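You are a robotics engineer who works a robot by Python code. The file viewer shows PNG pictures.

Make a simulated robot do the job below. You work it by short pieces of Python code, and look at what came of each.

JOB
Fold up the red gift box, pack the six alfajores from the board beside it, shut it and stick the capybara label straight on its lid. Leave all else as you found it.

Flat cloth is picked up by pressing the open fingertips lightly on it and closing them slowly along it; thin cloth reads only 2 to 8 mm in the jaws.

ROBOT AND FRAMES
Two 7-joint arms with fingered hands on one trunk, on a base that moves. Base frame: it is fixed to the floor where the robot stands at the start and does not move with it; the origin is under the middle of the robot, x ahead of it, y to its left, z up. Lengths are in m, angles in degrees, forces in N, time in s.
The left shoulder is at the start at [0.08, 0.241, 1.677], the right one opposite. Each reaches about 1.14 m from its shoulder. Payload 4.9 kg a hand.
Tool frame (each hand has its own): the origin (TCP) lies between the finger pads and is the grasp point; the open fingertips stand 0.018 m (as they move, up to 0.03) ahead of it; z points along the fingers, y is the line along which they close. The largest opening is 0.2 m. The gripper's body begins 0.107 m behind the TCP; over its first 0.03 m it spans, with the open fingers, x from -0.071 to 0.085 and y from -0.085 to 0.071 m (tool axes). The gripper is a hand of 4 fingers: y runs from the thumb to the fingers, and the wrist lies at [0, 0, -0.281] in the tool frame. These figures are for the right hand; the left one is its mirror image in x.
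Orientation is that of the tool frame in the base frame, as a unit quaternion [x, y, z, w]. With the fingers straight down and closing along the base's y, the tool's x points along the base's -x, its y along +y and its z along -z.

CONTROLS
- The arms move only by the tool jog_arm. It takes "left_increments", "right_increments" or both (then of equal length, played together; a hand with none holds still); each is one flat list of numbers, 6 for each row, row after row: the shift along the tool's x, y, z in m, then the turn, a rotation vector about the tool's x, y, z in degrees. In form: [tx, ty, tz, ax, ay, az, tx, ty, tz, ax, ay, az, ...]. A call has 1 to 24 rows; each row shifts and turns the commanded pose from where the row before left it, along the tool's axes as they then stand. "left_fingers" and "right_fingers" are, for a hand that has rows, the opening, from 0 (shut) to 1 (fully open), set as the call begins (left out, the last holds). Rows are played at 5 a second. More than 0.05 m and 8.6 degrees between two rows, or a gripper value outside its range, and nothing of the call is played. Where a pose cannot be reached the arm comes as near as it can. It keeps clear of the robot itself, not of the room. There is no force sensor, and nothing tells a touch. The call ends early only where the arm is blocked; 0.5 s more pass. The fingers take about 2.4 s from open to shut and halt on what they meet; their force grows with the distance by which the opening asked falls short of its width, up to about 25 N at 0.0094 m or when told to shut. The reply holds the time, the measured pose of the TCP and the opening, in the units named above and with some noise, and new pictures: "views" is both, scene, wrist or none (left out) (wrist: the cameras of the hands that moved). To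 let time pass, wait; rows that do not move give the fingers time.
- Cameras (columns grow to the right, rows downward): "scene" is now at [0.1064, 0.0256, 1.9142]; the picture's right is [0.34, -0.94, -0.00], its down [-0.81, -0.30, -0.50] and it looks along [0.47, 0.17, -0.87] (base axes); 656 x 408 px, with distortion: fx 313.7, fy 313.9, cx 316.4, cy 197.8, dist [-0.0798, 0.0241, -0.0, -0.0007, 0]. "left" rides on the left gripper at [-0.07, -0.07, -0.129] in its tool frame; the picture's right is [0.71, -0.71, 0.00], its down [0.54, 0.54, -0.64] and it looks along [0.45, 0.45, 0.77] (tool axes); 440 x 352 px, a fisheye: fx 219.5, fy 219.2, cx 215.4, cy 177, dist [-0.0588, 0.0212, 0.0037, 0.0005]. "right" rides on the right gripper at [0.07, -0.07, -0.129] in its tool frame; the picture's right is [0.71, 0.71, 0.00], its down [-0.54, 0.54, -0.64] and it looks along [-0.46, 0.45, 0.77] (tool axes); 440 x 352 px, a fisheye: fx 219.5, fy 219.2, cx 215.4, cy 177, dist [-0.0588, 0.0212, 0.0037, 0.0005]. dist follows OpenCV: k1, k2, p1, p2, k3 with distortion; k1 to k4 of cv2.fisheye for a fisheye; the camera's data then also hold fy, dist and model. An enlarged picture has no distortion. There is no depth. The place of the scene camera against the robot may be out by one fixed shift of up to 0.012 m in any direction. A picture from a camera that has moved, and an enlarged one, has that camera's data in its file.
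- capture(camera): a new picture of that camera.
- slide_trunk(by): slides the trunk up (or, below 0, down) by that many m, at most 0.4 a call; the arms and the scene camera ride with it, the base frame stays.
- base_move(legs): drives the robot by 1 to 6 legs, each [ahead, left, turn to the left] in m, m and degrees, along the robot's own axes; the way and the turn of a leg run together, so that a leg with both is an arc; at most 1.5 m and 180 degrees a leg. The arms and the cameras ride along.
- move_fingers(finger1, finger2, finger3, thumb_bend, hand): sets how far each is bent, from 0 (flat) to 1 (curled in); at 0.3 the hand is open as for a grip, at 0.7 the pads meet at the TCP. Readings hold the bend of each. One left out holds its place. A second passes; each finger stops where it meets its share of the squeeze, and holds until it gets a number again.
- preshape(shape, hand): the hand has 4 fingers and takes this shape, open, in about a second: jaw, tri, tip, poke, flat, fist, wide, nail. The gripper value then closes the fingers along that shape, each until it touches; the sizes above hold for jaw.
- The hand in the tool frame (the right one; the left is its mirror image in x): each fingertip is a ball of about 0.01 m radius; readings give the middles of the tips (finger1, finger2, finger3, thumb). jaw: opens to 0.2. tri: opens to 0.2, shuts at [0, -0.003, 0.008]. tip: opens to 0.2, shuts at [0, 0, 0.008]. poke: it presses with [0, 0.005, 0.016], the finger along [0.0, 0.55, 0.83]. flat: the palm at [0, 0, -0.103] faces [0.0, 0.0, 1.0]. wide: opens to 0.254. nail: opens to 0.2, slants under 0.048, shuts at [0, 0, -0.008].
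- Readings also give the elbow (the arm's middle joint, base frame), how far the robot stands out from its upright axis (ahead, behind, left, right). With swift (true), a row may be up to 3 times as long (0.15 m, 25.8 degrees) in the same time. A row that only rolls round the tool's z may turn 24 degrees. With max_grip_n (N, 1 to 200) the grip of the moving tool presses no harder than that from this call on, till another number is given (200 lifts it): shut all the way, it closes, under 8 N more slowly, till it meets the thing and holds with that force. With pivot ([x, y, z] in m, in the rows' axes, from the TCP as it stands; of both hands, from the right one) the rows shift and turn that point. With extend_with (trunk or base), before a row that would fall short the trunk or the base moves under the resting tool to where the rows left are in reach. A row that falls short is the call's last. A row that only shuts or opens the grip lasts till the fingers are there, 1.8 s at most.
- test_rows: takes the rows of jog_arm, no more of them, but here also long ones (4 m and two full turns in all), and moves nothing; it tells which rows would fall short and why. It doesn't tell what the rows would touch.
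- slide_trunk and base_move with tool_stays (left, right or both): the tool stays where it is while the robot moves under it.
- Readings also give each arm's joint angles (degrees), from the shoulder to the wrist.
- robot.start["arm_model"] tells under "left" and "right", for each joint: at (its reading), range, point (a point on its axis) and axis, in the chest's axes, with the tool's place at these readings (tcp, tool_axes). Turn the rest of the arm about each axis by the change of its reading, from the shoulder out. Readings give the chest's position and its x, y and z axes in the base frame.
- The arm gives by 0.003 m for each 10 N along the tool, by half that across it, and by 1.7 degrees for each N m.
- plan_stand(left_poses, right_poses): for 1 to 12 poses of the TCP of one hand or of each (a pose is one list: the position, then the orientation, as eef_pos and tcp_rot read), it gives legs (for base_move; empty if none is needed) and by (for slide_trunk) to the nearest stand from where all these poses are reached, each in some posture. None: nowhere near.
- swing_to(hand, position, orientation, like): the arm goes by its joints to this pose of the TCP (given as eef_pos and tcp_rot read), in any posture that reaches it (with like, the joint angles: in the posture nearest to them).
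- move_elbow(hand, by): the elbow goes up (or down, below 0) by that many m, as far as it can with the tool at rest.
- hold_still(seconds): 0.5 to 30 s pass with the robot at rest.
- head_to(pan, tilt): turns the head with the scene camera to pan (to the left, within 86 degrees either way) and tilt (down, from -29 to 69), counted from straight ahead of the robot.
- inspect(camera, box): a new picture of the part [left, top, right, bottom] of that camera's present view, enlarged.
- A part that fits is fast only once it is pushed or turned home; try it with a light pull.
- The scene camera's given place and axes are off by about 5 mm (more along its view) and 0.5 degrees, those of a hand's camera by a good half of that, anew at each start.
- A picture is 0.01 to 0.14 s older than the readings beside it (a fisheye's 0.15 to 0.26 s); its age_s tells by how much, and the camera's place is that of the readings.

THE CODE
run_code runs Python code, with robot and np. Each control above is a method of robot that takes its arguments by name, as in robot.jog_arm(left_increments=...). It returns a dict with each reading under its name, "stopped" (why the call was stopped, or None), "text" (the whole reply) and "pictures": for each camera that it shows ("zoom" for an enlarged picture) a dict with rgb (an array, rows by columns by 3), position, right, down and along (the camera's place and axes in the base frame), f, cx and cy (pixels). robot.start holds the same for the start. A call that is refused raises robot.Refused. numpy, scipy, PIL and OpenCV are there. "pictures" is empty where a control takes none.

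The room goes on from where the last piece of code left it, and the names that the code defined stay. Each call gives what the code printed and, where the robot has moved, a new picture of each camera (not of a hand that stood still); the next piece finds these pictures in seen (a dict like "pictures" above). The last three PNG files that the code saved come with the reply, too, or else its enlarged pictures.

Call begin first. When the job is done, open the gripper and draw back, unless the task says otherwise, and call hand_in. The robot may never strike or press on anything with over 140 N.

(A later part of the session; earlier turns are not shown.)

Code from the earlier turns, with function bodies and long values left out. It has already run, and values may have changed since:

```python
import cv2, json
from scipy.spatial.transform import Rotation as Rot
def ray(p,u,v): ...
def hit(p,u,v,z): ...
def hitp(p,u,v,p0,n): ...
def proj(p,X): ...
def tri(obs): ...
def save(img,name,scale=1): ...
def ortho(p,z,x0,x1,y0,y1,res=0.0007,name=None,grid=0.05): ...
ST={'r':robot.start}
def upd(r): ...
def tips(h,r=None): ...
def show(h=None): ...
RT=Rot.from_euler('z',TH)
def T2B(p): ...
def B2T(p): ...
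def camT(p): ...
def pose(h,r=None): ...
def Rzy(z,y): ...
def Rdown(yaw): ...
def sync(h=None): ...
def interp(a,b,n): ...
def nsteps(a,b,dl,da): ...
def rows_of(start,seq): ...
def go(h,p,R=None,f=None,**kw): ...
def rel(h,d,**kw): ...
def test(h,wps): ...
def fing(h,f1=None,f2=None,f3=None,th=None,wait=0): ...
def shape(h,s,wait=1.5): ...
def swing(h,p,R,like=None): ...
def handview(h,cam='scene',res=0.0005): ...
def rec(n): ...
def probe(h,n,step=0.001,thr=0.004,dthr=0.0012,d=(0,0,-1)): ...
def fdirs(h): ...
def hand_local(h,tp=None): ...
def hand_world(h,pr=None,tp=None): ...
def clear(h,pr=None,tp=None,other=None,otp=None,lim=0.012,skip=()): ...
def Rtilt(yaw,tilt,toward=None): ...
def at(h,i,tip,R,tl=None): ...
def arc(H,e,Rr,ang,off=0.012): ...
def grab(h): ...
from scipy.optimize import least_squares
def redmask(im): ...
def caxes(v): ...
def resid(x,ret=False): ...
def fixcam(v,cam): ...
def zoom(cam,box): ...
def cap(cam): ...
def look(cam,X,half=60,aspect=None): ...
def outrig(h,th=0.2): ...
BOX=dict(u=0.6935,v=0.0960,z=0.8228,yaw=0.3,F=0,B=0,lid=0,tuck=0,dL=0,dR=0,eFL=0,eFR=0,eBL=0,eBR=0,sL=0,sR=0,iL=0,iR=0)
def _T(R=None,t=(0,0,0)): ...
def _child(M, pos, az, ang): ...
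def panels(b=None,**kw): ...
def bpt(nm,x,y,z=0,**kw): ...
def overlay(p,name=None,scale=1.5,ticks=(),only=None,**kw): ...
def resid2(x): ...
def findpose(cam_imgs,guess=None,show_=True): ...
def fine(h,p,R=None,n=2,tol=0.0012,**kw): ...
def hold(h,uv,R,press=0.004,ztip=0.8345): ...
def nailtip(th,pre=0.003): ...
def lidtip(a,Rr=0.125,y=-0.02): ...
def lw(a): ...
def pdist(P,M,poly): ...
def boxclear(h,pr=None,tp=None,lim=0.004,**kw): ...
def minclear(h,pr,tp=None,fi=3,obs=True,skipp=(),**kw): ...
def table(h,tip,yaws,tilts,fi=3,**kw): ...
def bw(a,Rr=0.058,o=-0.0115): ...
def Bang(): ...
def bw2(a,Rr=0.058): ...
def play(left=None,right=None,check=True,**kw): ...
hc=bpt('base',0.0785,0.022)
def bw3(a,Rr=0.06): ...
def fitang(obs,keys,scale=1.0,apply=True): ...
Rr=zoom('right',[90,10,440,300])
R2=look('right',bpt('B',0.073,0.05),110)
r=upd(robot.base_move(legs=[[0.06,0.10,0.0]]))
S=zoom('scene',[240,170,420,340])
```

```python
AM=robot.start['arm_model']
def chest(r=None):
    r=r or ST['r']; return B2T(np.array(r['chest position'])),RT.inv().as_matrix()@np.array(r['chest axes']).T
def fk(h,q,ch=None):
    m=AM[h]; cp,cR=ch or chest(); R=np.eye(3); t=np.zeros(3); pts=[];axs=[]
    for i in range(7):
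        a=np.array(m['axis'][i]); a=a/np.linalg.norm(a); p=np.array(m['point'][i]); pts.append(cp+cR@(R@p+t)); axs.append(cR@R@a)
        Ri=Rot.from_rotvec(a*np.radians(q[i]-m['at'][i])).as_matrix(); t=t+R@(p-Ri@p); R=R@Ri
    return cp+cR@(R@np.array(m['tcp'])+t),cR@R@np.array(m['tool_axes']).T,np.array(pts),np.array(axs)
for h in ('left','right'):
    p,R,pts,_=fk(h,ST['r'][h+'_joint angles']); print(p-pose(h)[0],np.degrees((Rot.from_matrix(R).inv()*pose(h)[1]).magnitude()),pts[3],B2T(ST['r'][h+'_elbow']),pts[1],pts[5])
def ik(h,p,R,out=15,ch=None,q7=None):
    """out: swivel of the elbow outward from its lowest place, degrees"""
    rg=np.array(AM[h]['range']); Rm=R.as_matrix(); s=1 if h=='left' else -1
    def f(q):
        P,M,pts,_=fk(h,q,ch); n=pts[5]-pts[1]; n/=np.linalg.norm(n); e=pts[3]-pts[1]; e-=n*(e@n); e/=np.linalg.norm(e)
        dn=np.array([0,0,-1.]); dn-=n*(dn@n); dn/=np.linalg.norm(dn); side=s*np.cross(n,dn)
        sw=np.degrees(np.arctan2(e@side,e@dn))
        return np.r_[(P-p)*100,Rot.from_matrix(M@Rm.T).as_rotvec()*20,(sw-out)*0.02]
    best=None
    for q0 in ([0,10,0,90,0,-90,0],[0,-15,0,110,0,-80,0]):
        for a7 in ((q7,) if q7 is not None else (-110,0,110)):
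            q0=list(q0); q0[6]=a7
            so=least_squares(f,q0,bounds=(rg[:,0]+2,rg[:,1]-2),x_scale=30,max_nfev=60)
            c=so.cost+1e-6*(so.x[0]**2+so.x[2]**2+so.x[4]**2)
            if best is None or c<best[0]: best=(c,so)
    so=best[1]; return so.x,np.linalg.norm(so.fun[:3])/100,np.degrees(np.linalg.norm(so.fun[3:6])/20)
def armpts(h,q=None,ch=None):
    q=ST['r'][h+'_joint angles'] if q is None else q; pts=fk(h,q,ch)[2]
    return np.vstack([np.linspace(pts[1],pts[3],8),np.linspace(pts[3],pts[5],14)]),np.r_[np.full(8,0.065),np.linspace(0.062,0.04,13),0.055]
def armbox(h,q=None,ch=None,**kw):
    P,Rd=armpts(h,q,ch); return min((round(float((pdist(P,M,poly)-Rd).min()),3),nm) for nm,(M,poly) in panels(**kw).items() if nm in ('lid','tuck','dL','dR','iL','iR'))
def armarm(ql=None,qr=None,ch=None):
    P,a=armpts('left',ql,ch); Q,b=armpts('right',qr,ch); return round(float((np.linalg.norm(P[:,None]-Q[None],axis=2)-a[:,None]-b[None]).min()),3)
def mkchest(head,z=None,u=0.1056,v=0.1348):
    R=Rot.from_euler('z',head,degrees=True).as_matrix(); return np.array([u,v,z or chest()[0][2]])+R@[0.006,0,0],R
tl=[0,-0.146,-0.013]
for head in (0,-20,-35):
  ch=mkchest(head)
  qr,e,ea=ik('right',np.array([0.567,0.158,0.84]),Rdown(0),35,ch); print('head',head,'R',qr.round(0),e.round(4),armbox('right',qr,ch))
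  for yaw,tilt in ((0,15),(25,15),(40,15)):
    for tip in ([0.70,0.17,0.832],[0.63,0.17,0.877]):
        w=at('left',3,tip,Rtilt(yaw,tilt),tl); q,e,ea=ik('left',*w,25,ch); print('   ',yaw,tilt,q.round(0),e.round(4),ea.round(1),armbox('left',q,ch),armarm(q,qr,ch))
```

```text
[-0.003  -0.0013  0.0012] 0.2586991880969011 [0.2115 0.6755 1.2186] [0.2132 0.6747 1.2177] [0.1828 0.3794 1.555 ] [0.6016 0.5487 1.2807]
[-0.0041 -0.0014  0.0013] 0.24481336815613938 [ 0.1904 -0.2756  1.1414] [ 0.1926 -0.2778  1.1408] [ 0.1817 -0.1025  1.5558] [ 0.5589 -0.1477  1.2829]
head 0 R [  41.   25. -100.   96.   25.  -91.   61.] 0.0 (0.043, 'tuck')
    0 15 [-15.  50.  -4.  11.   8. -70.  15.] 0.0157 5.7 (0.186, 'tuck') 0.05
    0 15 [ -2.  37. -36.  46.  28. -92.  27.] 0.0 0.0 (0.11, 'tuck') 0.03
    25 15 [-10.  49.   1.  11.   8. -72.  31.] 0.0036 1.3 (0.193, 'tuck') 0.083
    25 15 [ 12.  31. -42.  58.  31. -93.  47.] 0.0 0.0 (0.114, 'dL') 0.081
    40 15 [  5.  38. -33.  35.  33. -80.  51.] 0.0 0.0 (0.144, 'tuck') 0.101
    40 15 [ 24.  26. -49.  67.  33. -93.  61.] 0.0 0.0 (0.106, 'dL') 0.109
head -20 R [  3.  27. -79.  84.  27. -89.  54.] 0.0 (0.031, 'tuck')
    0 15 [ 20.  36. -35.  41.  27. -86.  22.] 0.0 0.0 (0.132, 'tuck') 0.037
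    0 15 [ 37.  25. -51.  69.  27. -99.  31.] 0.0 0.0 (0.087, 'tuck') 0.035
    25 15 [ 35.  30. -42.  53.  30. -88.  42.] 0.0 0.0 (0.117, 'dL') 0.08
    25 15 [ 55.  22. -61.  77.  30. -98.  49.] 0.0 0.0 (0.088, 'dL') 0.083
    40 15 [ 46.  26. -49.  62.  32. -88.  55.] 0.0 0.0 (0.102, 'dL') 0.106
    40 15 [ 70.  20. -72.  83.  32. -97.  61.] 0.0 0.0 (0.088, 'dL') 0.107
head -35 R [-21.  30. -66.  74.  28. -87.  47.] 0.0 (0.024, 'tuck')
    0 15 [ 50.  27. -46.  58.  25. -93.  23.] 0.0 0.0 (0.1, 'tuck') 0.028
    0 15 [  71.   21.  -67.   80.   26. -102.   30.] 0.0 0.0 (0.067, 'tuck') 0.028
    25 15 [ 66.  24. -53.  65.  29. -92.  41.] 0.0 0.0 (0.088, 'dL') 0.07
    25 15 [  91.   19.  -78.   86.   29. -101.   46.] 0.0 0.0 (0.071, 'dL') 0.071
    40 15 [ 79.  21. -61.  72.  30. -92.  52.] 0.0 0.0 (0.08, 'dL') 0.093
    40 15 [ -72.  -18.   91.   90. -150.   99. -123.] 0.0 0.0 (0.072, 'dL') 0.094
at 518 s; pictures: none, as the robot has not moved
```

```python
upd(robot.slide_trunk(by=-0.04)); sync()
outrig('right',0.2); outrig('left',0.12)
fing('left',f2=1.0,wait=2); print(ST['r']['left_fingertips'])
def tipped(X,phi):
    M=panels()['base'][0]; l=np.linalg.inv(M)@np.r_[X,1]; d=l[:3]-[-0.0745,0,0]
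    return (M@np.r_[Rot.from_euler('y',-phi,degrees=True).apply(d)+[-0.0745,0,0],1])[:3]
T0=bpt('tuck',0.04,0.055,0.012); print(T0,tipped(T0,19))
for tilt in (45,60,75,90):
    R=Rtilt(-90,-0,toward=90); R=Rtilt(90,tilt,toward=90)
    for X in (T0+[0.03,0,0],tipped(T0,19)):
        w=at('right',3,X,R); q,e,ea=ik('right',*w,20); print(tilt,w[0],q.round(0),e.round(4),ea.round(1),boxclear('right',at('right',3,T0,R),lim=0.01))
```

```text
right [[0.034, 0.0, -0.0378], [0.0002, 0.0343, -0.0379], [-0.0341, -0.0001, -0.0389], [0.0001, -0.1314, -0.0013]]
left [[-0.0341, -0.0005, -0.0393], [-0.0005, 0.0339, -0.0371], [0.0338, -0.0001, -0.0387], [-0.0004, -0.1435, -0.013]]
[[-0.0341, -0.0005, -0.0393], [-0.0006, -0.0205, -0.0488], [0.0338, -0.0001, -0.0387], [-0.0004, -0.1435, -0.013]]
[0.4383 0.102  1.0678] [0.3616 0.1016 1.0326]
45 [0.4682 0.1972 1.1586] [-101.  -18.   72.  144.   54.  -98.  -28.] 0.0 0.0 {'tuck:thT': 0.0, 'tuck:th': 0.005}
45 [0.3615 0.1969 1.1234] [-73. -25.  39. 145.  55. -90. -34.] 0.0244 8.1 {'tuck:thT': 0.0, 'tuck:th': 0.005}
60 [0.4682 0.1705 1.1801] [-70. -20.  54. 144.  69. -88. -41.] 0.0 0.0 {'tuck:thT': 0.0, 'tuck:th': 0.004}
60 [0.3615 0.1701 1.1449] [-43. -32.  24. 145.  71. -82. -55.] 0.0164 6.2 {'tuck:thT': 0.0, 'tuck:th': 0.004}
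75 [0.4682 0.1391 1.194 ] [-48. -23.  42. 139.  86. -84. -56.] 0.0 0.0 {'tuck:thT': 0.0, 'tuck:th': 0.003}
75 [0.3615 0.1388 1.1588] [-23. -37.  18. 145.  83. -84. -69.] 0.0001 0.0 {'tuck:thT': 0.0, 'tuck:th': 0.003}
90 [0.4682 0.1052 1.1993] [-34. -24.  35. 131. 102. -84. -70.] 0.0 0.0 {'tuck:thT': 0.0, 'tuck:th': 0.002}
90 [0.3615 0.1048 1.1641] [ -9. -37.  16. 136. 100. -92. -80.] 0.0 0.0 {'tuck:thT': 0.0, 'tuck:th': 0.002}
at 536 s; pictures: scene, right, left
```

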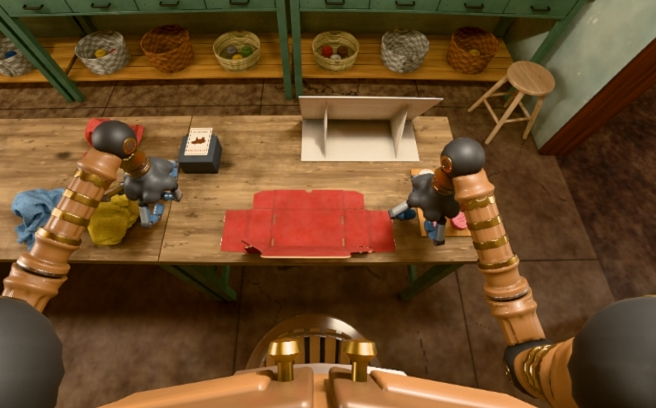

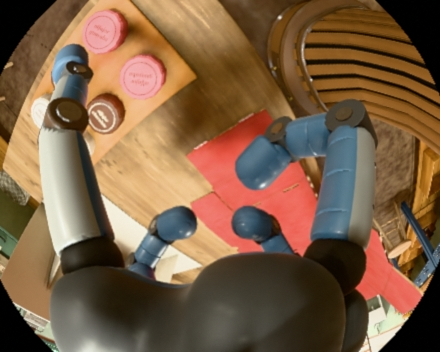

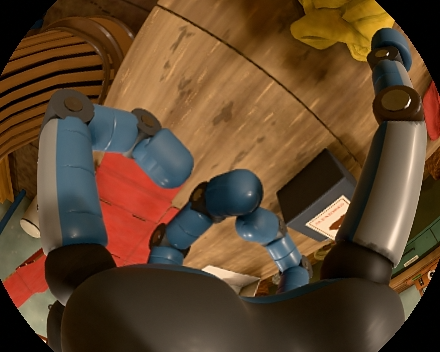

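```python
def swingto(h,p,R,out=20,q7=None):
    q,e,ea=ik(h,np.array(p),R,out,q7=q7)
    if e>0.003 or ea>1: raise RuntimeError('no ik %s %s %s'%(q,e,ea))
    swing(h,p,R,like=q)
Rtip=Rzy([0,1,0],[0.5,0,0.866])
w=at('right',3,T0+[0.04,-0.13,0.0],Rtip); print(w[0])
go('right',[0.56,-0.15,1.08],quiet=True) if False else None
swingto('right',*w,out=20)
Rf=Rtilt(20,10)
Et=bpt('F',0.071-0.025,0.01); Et[2]=0.8315
wpre=at('left',3,Et+[0.055,0.0,0.09],Rf); print(wpre[0])
swingto('left',[0.74,0.34,1.0],Rdown(20),out=25)
go('left',*wpre,quiet=True)
w=at('left',3,Et+[0.052,0,0.002],Rf); print(clear('left',w),boxclear('left',w)); fine('left',*w)
print(tips('left'))
test('right',[at('right',3,X,Rtip) for X in (T0+[0.03,0,0],T0,tipped(T0,19))])
go('right',*at('right',3,T0+[0.02,0,0],Rtip))
S=zoom('scene',[220,150,420,340]); findpose([S]); overlay(S,'a.png');
```

```text
[ 0.544  -0.0248  1.1818]
right p [ 0.544  -0.025   1.1806] z [-0.004  1.    -0.002] y [0.501 0.004 0.866] gap 0.1261 bend [0.75, 0.75, 0.75, 0.23] q [-77.9, -49.5, 66.1, 115.5, 133.9, -68.2, -60.0]
[0.8854 0.2162 0.8838]
left p [0.7395 0.34   0.999 ] z [ 0.002 -0.004 -1.   ] y [0.94  0.342 0.001] gap 0.1361 bend [0.75, 1.0, 0.75, 0.12] q [45.3, 32.7, -66.5, 103.2, 32.8, -113.2, 52.1]
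{'table:f1': -0.006, 'table:f2': 0.008, 'table:f3': -0.004, 'table:th': 0.002, 'rampL1:f1': 0.008, 'rampL2:f1': 0.007} {}
Traceback (most recent call last):
  File "code72", line 15, in <module>
    w=at('left',3,Et+[0.052,0,0.002],Rf); print(clear('left',w),boxclear('left',w)); fine('left',*w)
                                                                                     ~~~~^^^^^^^^^^^
  File "code40", line 4, in fine
    go(h,p,R,quiet=True,**kw); R=CMD[h][1]
    ~~^^^^^^^^^^^^^^^^^^^^^^^
  File "code8", line 61, in go
    return play(**{h:[(p,R)],h[0]+'f':f},**kw)
  File "code60", line 17, in play
    if d.min()<0.001: raise RuntimeError('check: %s %s would hit %s by %.3f at %s'%(h,N[d.argmin()],k,d.min(),pr[0]))
                      ^^^^^^^^^^^^^^^^^^^^^^^^^^^^^^^^^^^^^^^^^^^^^^^^^^^^^^^^^^^^^^^^^^^^^^^^^^^^^^^^^^^^^^^^^^^^^^^
RuntimeError: check: left f1 would hit table by -0.006 at [0.8824 0.2162 0.7958]
at 552 s; pictures: scene, right, left
```

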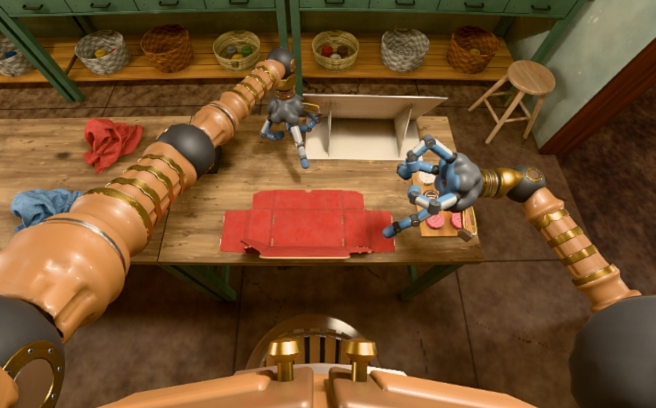

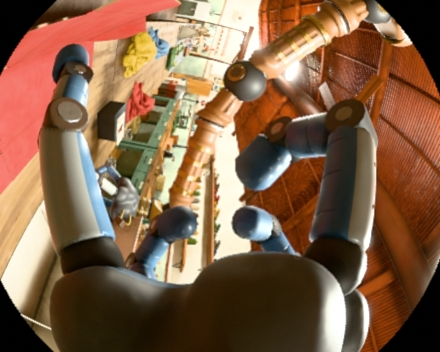

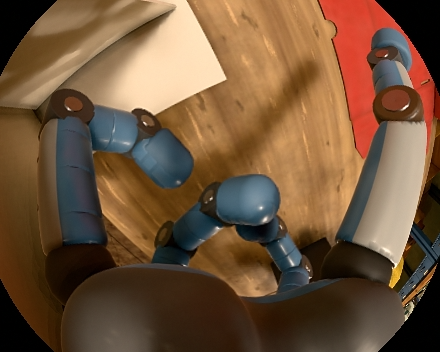

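```python
Rf=Rtilt(22,5)
Et=bpt('F',0.071-0.025,0.025); Et[2]=0.8315
w=at('left',3,Et+[0.05,0.0,0.003],Rf); print(clear('left',w),boxclear('left',w))
go('left',*at('left',3,Et+[0.05,0.0,0.05],Rf),quiet=True)
fine('left',*w)
print(tips('left')); show('left')
test('right',[at('right',3,X,Rtip) for X in (T0+[0.03,0,0],T0,tipped(T0,19))])
play(right=[at('right',3,T0+[0.03,0,0],Rtip)])
S=zoom('scene',[220,150,420,340]); findpose([S]); overlay(S,'a.png');
```

```text
{'table:f1': 0.008, 'table:f3': 0.009, 'table:th': 0.003} {}
left fine err [-0.0002  0.0018 -0.0003]
[[0.8974 0.2073 0.8458]
 [0.862  0.2304 0.8674]
 [0.8715 0.2711 0.8476]
 [0.7496 0.1852 0.8346]]
left p [0.881  0.2385 0.8087] z [-0.086 -0.029 -0.996] y [ 0.924  0.371 -0.09 ] gap 0.1361 bend [0.75, 1.0, 0.75, 0.12] q [6.3, 48.4, -54.1, 36.3, 42.6, -77.7, 44.9]
every row is in reach
right fingertips at the last pose, as now bent (base frame): [[0.404, 0.012, 1.165], [0.45, 0.006, 1.177], [0.462, 0.003, 1.131], [0.373, 0.052, 1.034]]
right at [0.5349 0.1053 1.1821] err [0.0009 0.0001 0.0003] 0.1 deg
box [0.5802 0.1579] yaw 0.28 2 res 0.002
at 557 s; pictures: scene, right, left, a.png
```

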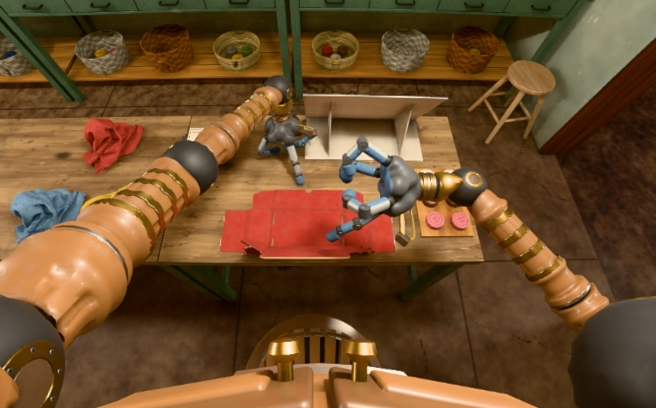

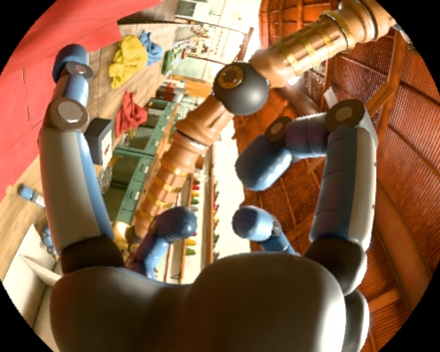

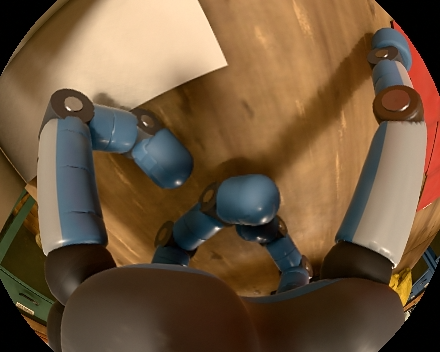

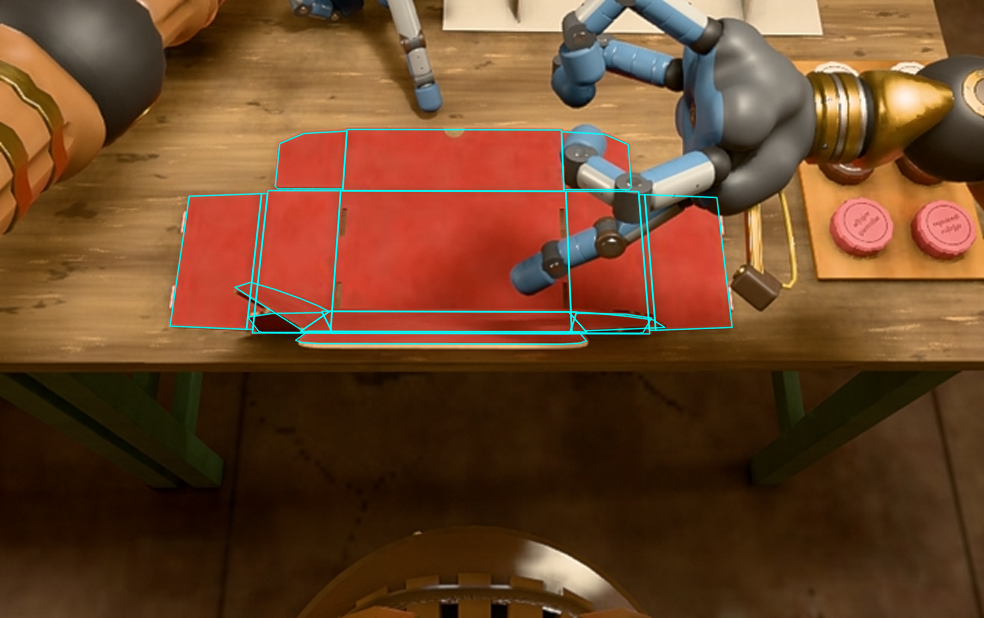

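```python
play(right=[at('right',3,X,Rtip) for X in (T0,tipped(T0,4),tipped(T0,8))],dl=0.006)
S=zoom('scene',[220,150,420,340]); overlay(S,'a.png',only=['base','F','sL','sR'])
L=zoom('left',[300,0,440,180]); overlay(L,'b.png',1.5,only=['base','F']);
```

```text
right at [0.4717 0.1045 1.1715] err [ 0.0014 -0.0005  0.0015] 0.2 deg
at 560 s; pictures: scene, right, a.png, b.png
```

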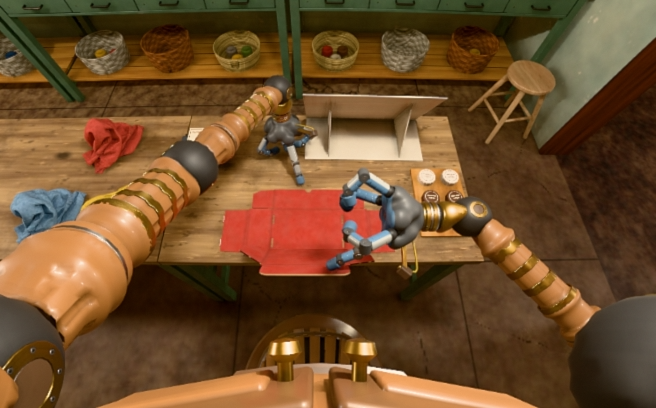

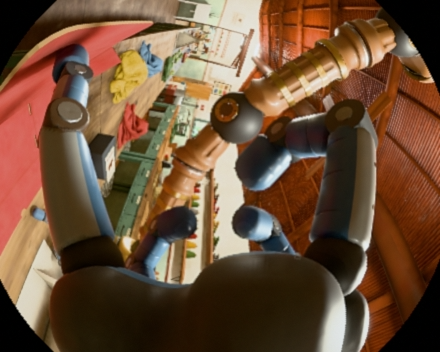

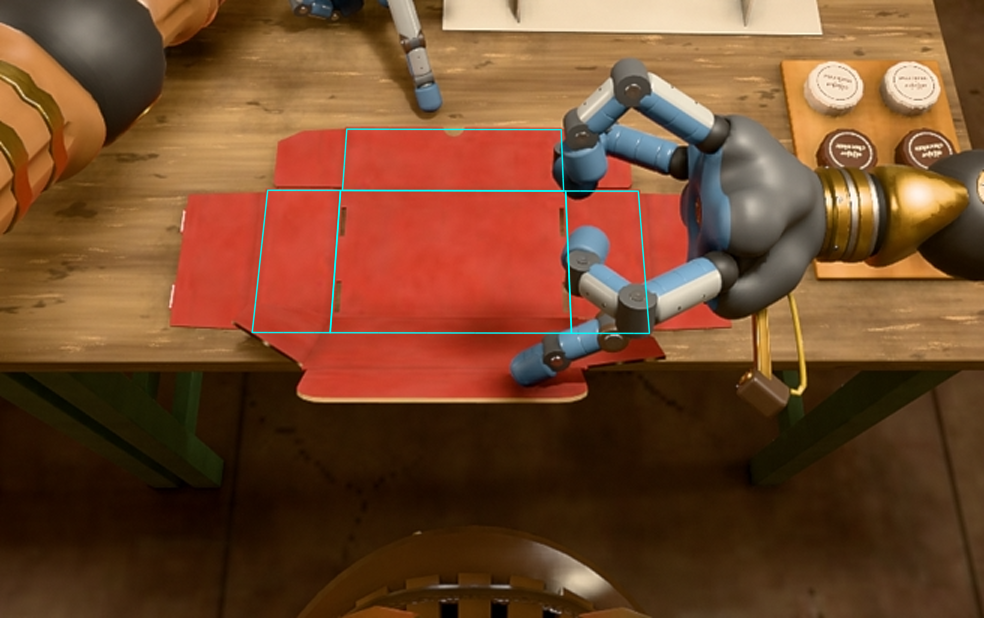

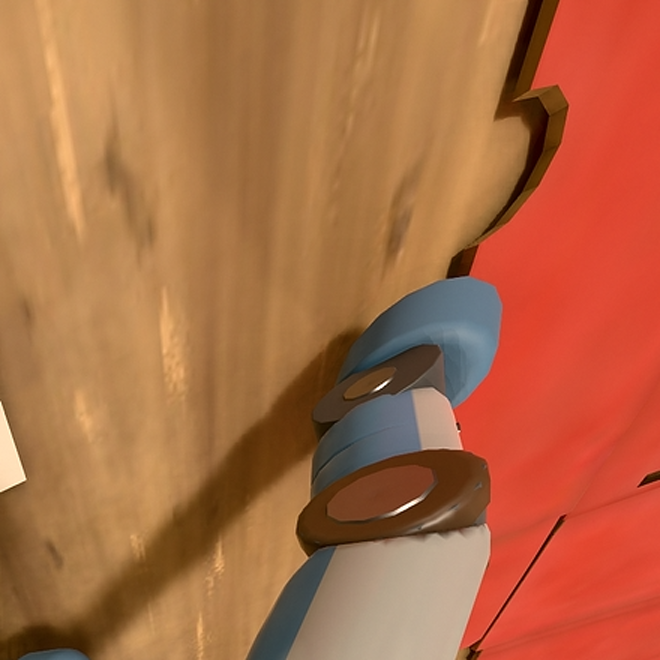

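```python
play(right=[at('right',3,X,Rtip) for X in (tipped(T0,12),tipped(T0,16))],dl=0.006)
S=zoom('scene',[220,150,420,340]); overlay(S,'a.png',only=['base','F','sL','sR'])
L=zoom('left',[260,0,440,220]); overlay(L,'b.png',1.5,only=['base','F']);
```

```text
right at [0.4401 0.107  1.154 ] err [0.0015 0.0021 0.0004] 0.2 deg
at 562 s; pictures: scene, right, a.png, b.png
```

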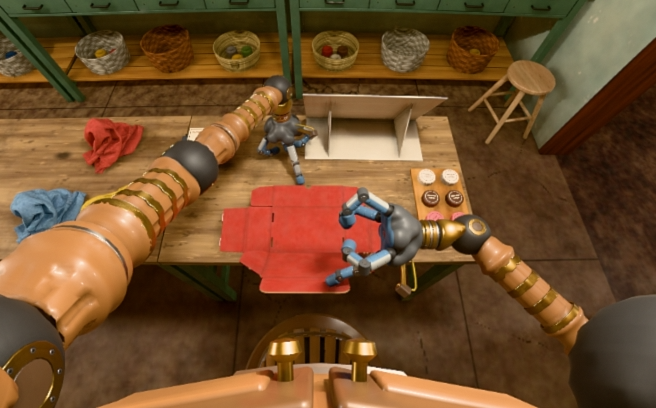

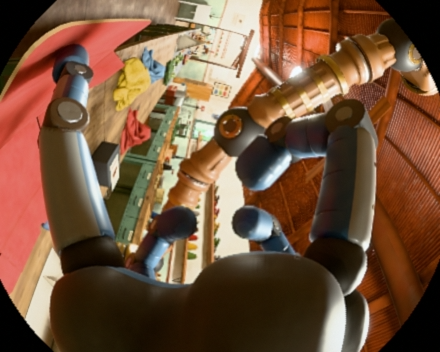

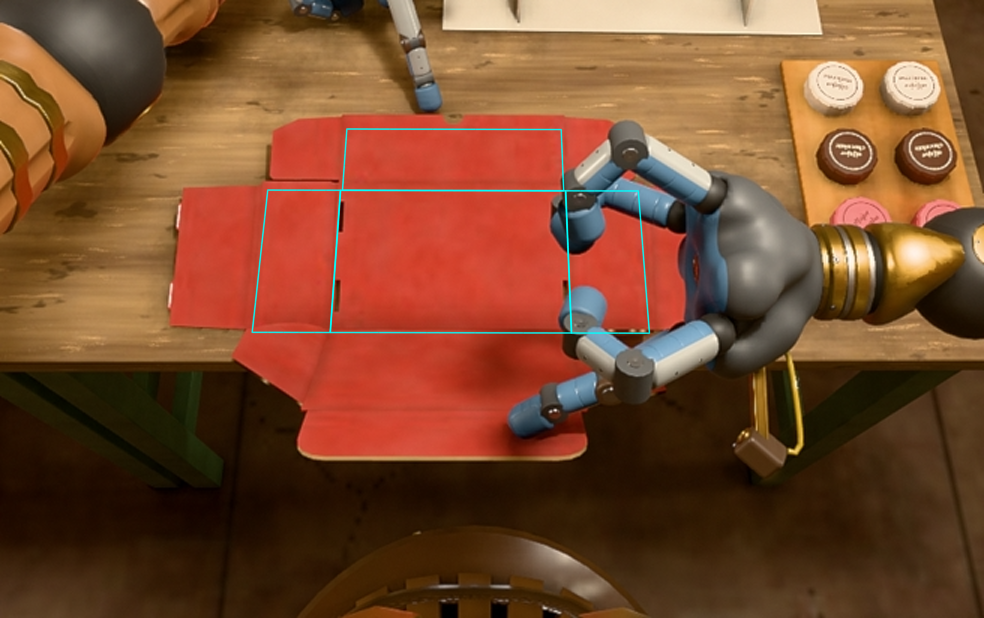

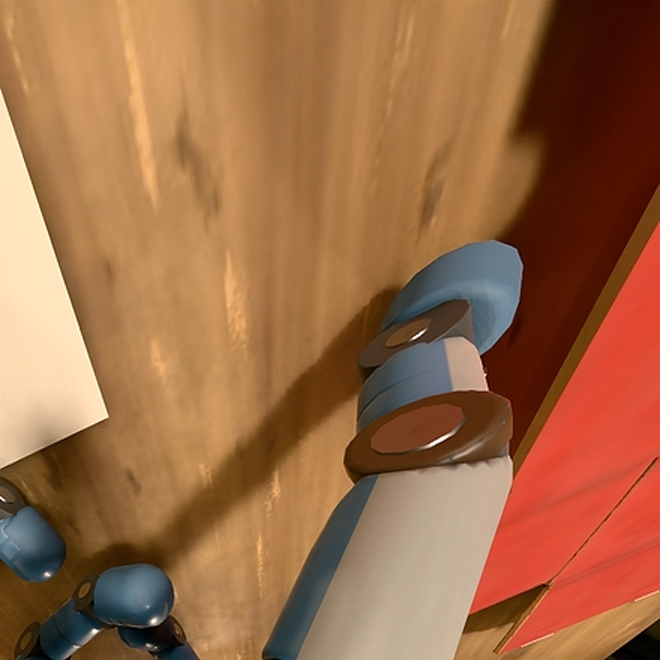

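```python
wp=[at('right',3,X,Rtip) for X in (tipped(T0,21),tipped(T0,26))]
test('right',wp)
play(right=wp,dl=0.006)
S=zoom('scene',[220,150,420,340]); im=overlay(S,None,only=['base','F','sL','sR'])
for ph in range(0,31,5):
    q=(proj(S,tipped(bpt('F',0.071,0.1125),ph))[0]+0.5)*1.5-0.5; cv2.circle(im,(int(q[0]),int(q[1])),2,(255,255,0),-1); cv2.putText(im,str(ph),(int(q[0])+4,int(q[1])+3),0,0.3,(255,255,255),1)
save(im,'a.png')
L=zoom('left',[220,0,440,260]); im=overlay(L,None,2,only=['base','F'])
for ph in range(0,31,5):
    for y_ in (0.1125,0.08):
        q=(proj(L,tipped(bpt('F',0.071,y_),ph))[0]+0.5)*2-0.5; cv2.circle(im,(int(q[0]),int(q[1])),2,(255,255,0),-1); cv2.putText(im,str(ph),(int(q[0])+4,int(q[1])+3),0,0.35,(255,255,255),1)
save(im,'b.png')
```

```text
every row is in reach
right fingertips at the last pose, as now bent (base frame): [[0.38, 0.016, 1.145], [0.426, 0.009, 1.158], [0.438, 0.006, 1.111], [0.348, 0.056, 1.014]]
right at [0.4025 0.1065 1.1279] err [-0.0002  0.0018  0.0007] 0.2 deg
at 564 s; pictures: scene, right, a.png, b.png
```

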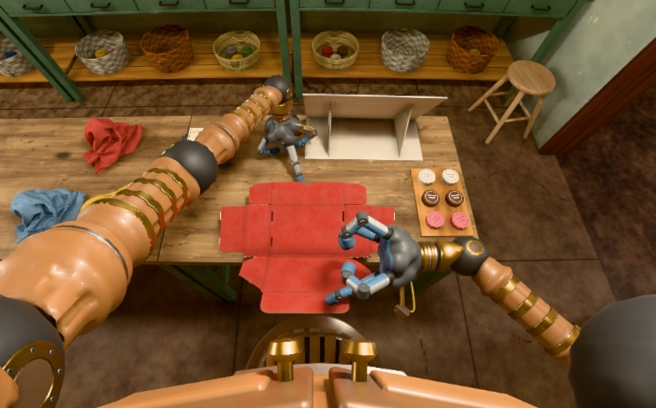

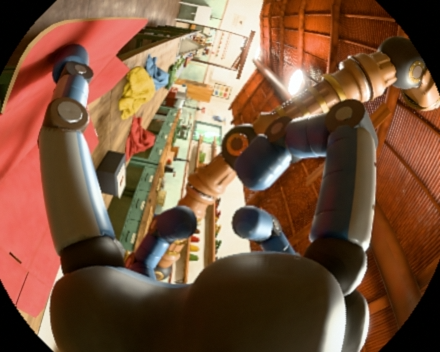

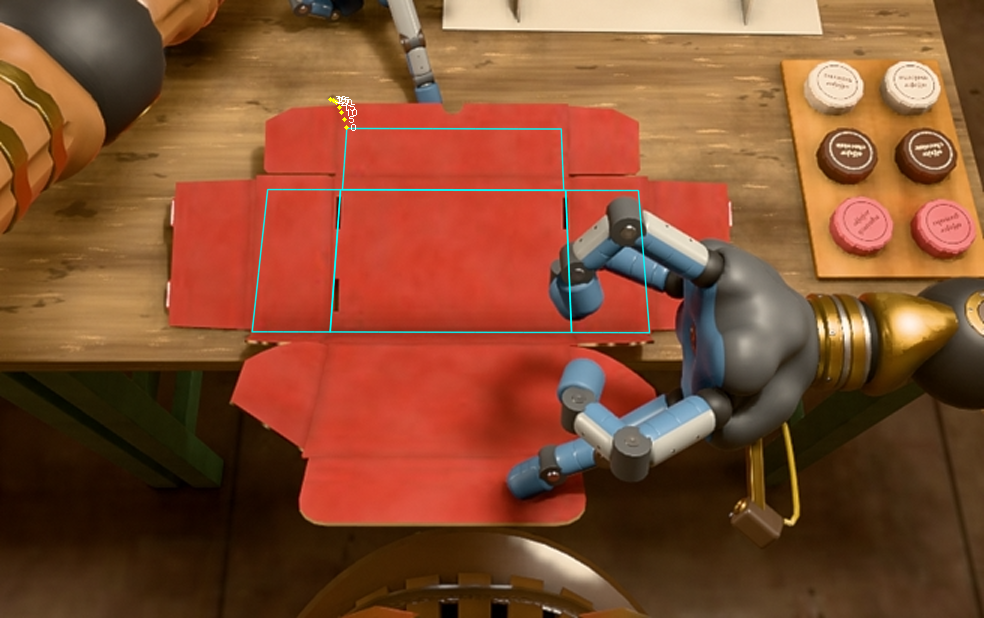

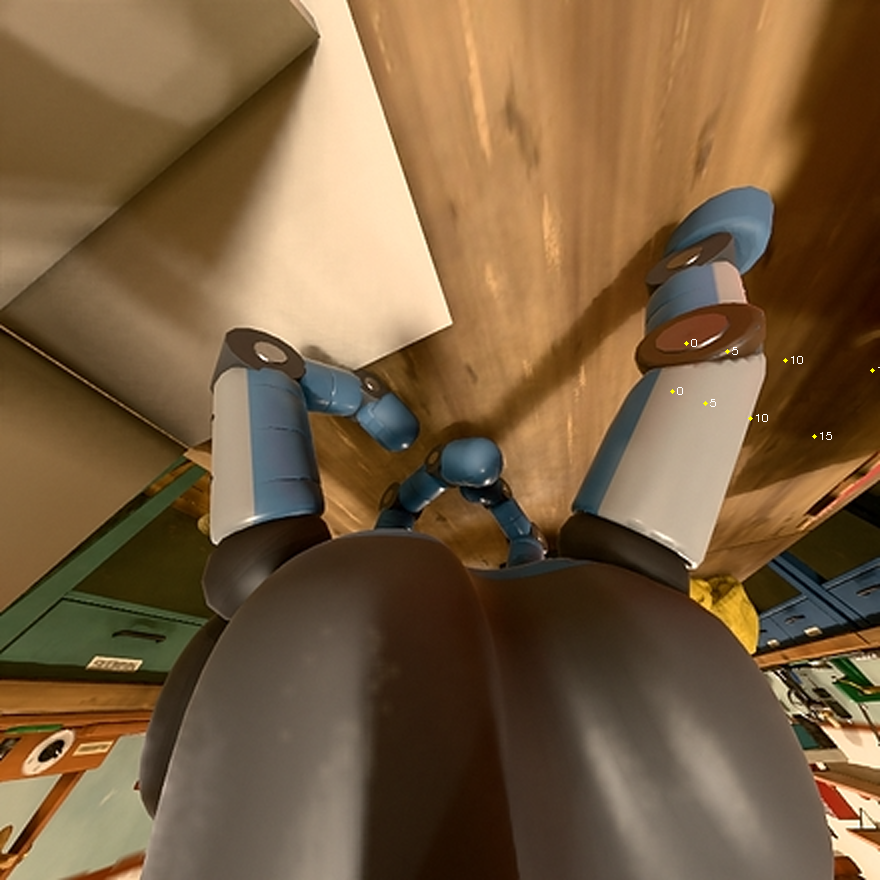

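```python
fine('left',*at('left',3,Et+[0,0,0.002],Rf),dl=0.01)
play(right=[at('right',3,X,Rtip) for X in (tipped(T0,21),tipped(T0,16),tipped(T0,10),tipped(T0,5),T0,T0+[0.035,0,0.005])],dl=0.006)
S=zoom('scene',[220,150,420,340]); overlay(S,'a.png',only=['base','F','sL','sR'])
L=zoom('left',[260,0,440,220]); overlay(L,'b.png',1.5,only=['base','F']);
```

```text
left fine err [-0.0006 -0.0009 -0.0004]
right at [0.5389 0.1049 1.1871] err [-0.0001 -0.0003  0.0003] 0.4 deg
at 573 s; pictures: scene, right, left, a.png, b.png
```

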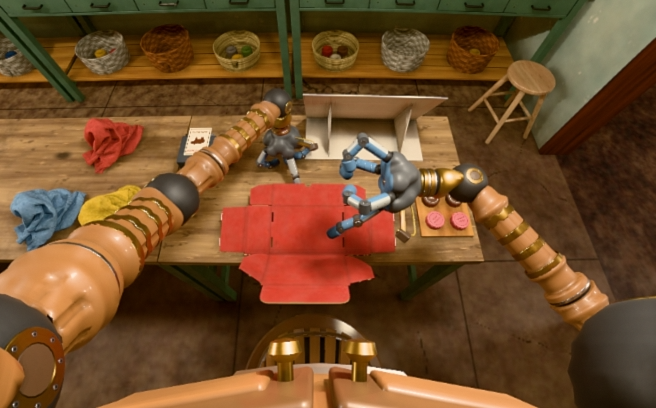

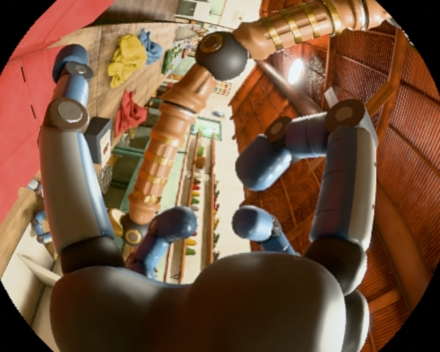

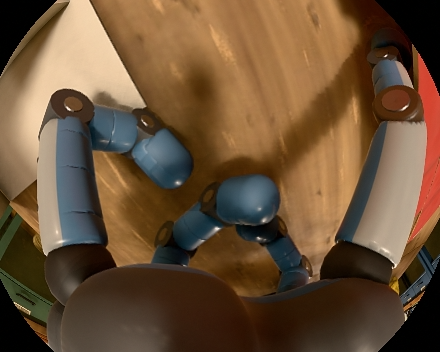

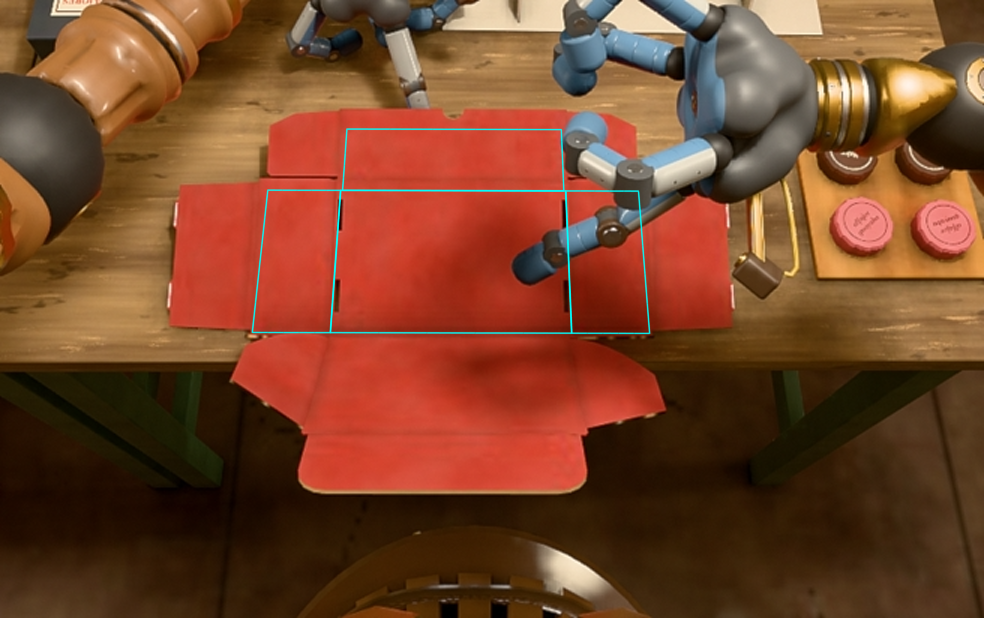

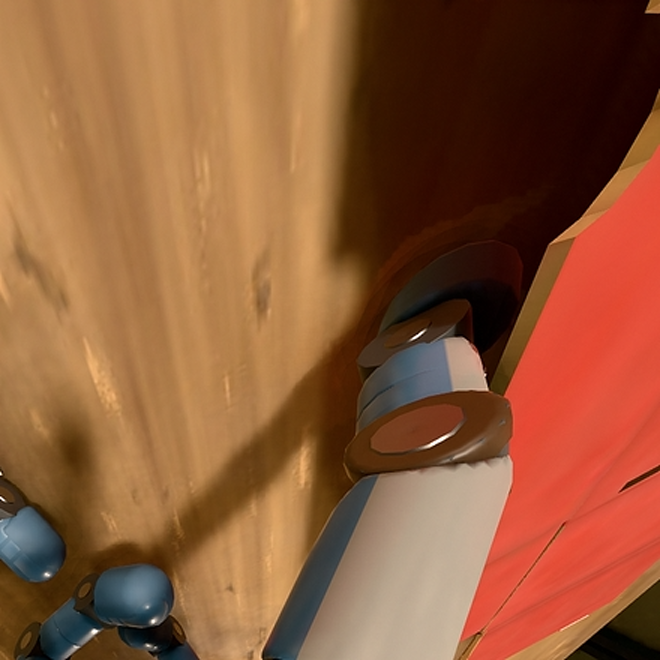

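```python
go('right',[0.60,-0.05,1.18],quiet=True)
shape('right','jaw',1); fing('right',f1=.32,f3=.32,th=1.0,wait=1.5); fing('right',f2=0.86,wait=1.5); print(ST['r']['right_fingertips'],ST['r']['right_bend'])
swingto('right',[0.62,-0.08,1.0],Rdown(0),out=35)
hc=bpt('base',-0.012,0.0)
wp=[([hc[0]+0.02,hc[1],0.95],Rdown(0)),([hc[0],hc[1],0.87],Rdown(0))]
test('right',wp); print(boxclear('right',([hc[0],hc[1],0.838],Rdown(0)),F=125,lim=0.008))
play(right=wp); show('right'); print(armbox('right'),armarm())
Rr=cap('right'); overlay(Rr,'a.png',2);
```

```text
[[0.1053, 0.0003, 0.0084], [0.0004, 0.0005, -0.0077], [-0.1035, -0.0005, 0.0089], [-0.0003, 0.0345, -0.0524]] [0.32, 0.77, 0.32, 1.0]
Traceback (most recent call last):
  File "code78", line 4, in <module>
    swingto('right',[0.62,-0.08,1.0],Rdown(0),out=35)
    ~~~~~~~^^^^^^^^^^^^^^^^^^^^^^^^^^^^^^^^^^^^^^^^^^
  File "code72", line 4, in swingto
    if e>0.003 or ea>1: raise RuntimeError('no ik %s %s %s'%(q,e,ea))
                        ^^^^^^^^^^^^^^^^^^^^^^^^^^^^^^^^^^^^^^^^^^^^^
RuntimeError: no ik [-105.      -29.3209   85.0198  123.4091   32.7614 -113.       36.5529] 0.007700894115950561 3.4281785664322495
at 582 s; pictures: scene, right
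```

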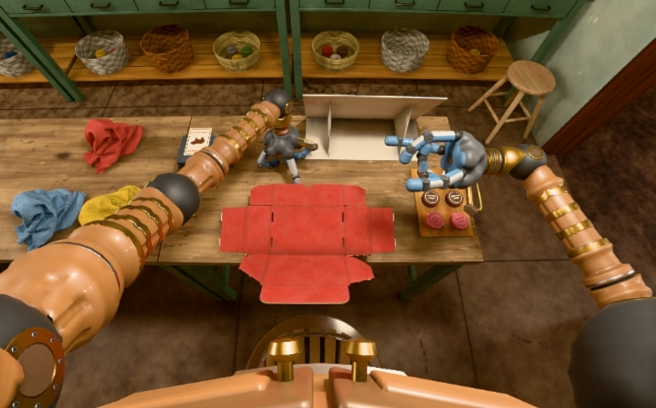

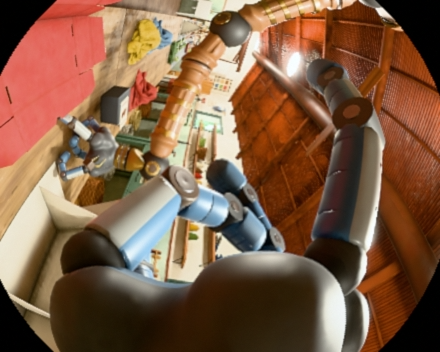

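```python
hc=bpt('base',-0.012,0.0)
for out in (10,20,30): print(out,ik('right',np.array([hc[0],hc[1],0.838]),Rdown(0),out)[0].round(0),ik('right',np.array([0.68,-0.02,1.02]),Rtilt(0,18,toward=20),out))
```

```text
10 [  39.    8.  -80.  101.    8. -102.   43.] (array([  60.2766,    9.2353,  -73.37  ,  123.9958,   11.1323, -108.1602,   19.3171]), np.float64(6.238998627398343e-13), np.float64(4.8241721977353234e-11))
20 [  42.   15.  -90.  101.   15. -100.   51.] (array([  67.0745,   17.6125,  -85.257 ,  123.9952,   17.9682, -105.8653,   28.5369]), np.float64(1.1778993136350797e-14), np.float64(2.904331380341899e-12))
30 [ 41.  23. -96. 101.  23. -98.  58.] (array([  67.7876,   26.1188,  -91.1771,  123.9953,   24.2587, -102.5763,   37.3014]), np.float64(2.820474306359962e-13), np.float64(6.265651122818285e-11))
at 582 s; pictures: none, as the robot has not moved
```

```python
swingto('right',[0.68,-0.02,1.02],Rtilt(0,18,toward=20),out=35)
wp=[([hc[0]+0.03,hc[1]-0.03,0.95],Rtilt(0,5,toward=20)),([hc[0],hc[1],0.87],Rdown(0))]
test('right',wp); print(boxclear('right',([hc[0],hc[1],0.838],Rdown(0)),F=125,lim=0.008))
play(right=wp); show('right'); print(armbox('right'),armarm())
Rr=cap('right'); overlay(Rr,'a.png',2);
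```

```text
right p [ 0.6813 -0.0197  1.0204] z [ 0.291  0.105 -0.951] y [ 0.957 -0.017  0.291] gap 0.1103 bend [0.32, 0.79, 0.32, 1.0] q [68.5, 28.6, -93.2, 124.8, 25.9, -101.6, 39.8]
every row is in reach
right fingertips at the last pose, as now bent (base frame): [[0.597, 0.182, 0.862], [0.579, 0.079, 0.882], [0.569, -0.025, 0.862], [0.615, 0.074, 0.923]]
{'base:f1T': -0.003, 'base:f3T': -0.003, 'F:f2': -0.008, 'F:thT': 0.006, 'sL:f1T': 0.001, 'sR:f3T': 0.002}
right at [0.5662 0.1601 0.8683] err [-0.002   0.0023 -0.0017] 0.0 deg
right p [0.5662 0.1601 0.8683] z [ 0.  0. -1.] y [1.    0.001 0.   ] gap 0.1103 bend [0.32, 0.79, 0.32, 1.0] q [42.1, 18.2, -92.1, 105.2, 18.7, -103.7, 54.5]
(0.023, 'tuck') 0.1
at 594 s; pictures: scene, right, a.png
```

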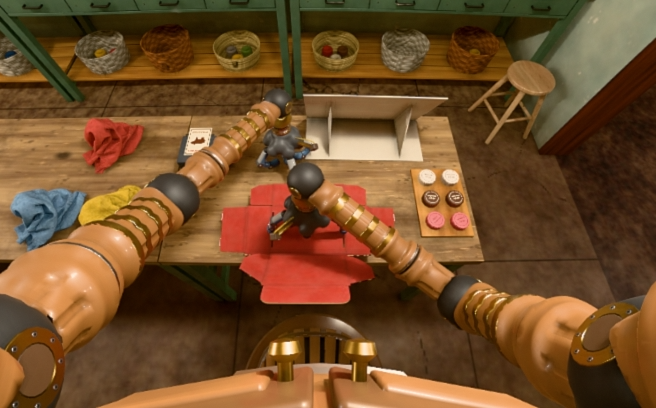

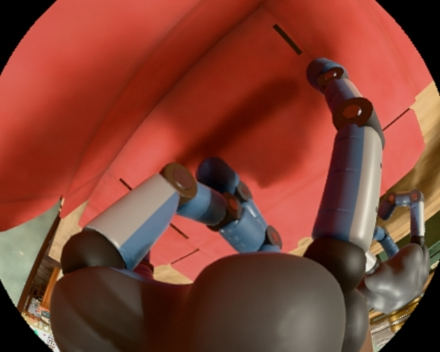

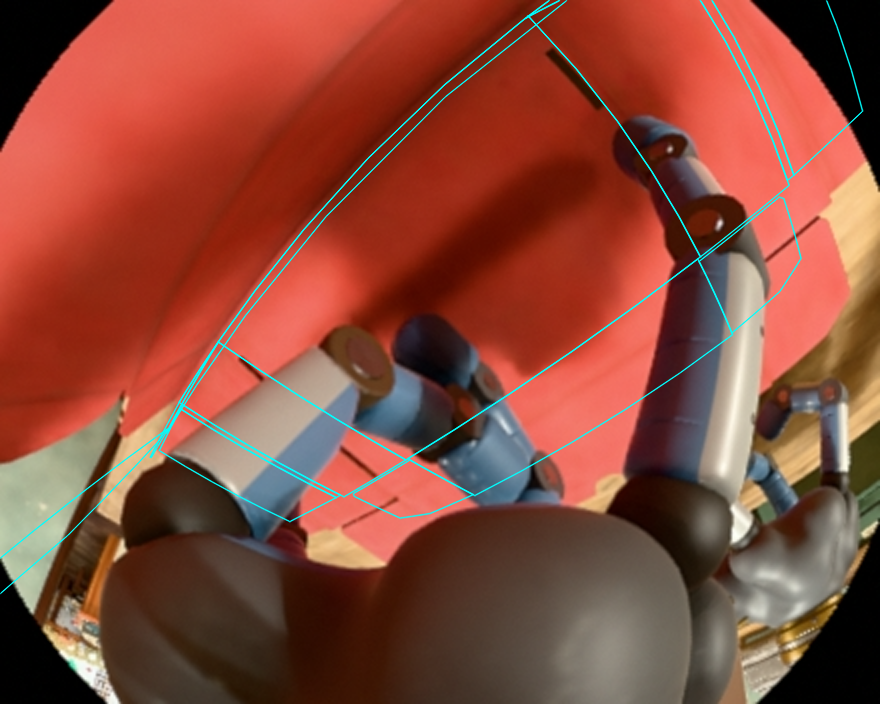

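```python
hc=bpt('base',-0.019,0.0)
fine('right',[hc[0],hc[1],0.862],Rdown(0))
go('right',[hc[0],hc[1],0.8345],dl=0.002,tol=0.02)
upd(robot.hold_still(seconds=1)); print(tips('right'),ST['r']['left_fingertips'][3],tips('left')[3])
S=zoom('scene',[220,140,420,330]); Rr=zoom('right',[80,0,400,300]); findpose([S,Rr])
overlay(S,'a.png',ticks=[('F','F',(.071,-.1125),range(0,131,10))],only=['base','sL','sR'])
overlay(zoom('right',[200,100,440,340]),'b.png',2,ticks=[('F','F',(.071,.1125),range(0,131,10))],only=['base','sL','sR']);
```

```text
right fine err [-0.0009  0.0011 -0.0009]
right at [0.5603 0.1585 0.8399] err [-0.0008  0.0007  0.0054] 0.4 deg
[[0.5595 0.2656 0.832 ]
 [0.5562 0.1585 0.8517]
 [0.5605 0.0532 0.8324]
 [0.593  0.1587 0.8928]] [0.0, -0.1446, -0.0118] [0.6988 0.184  0.8291]
few slots [[0.538  0.0485]]
at 601 s; pictures: scene, right, a.png, b.png
```

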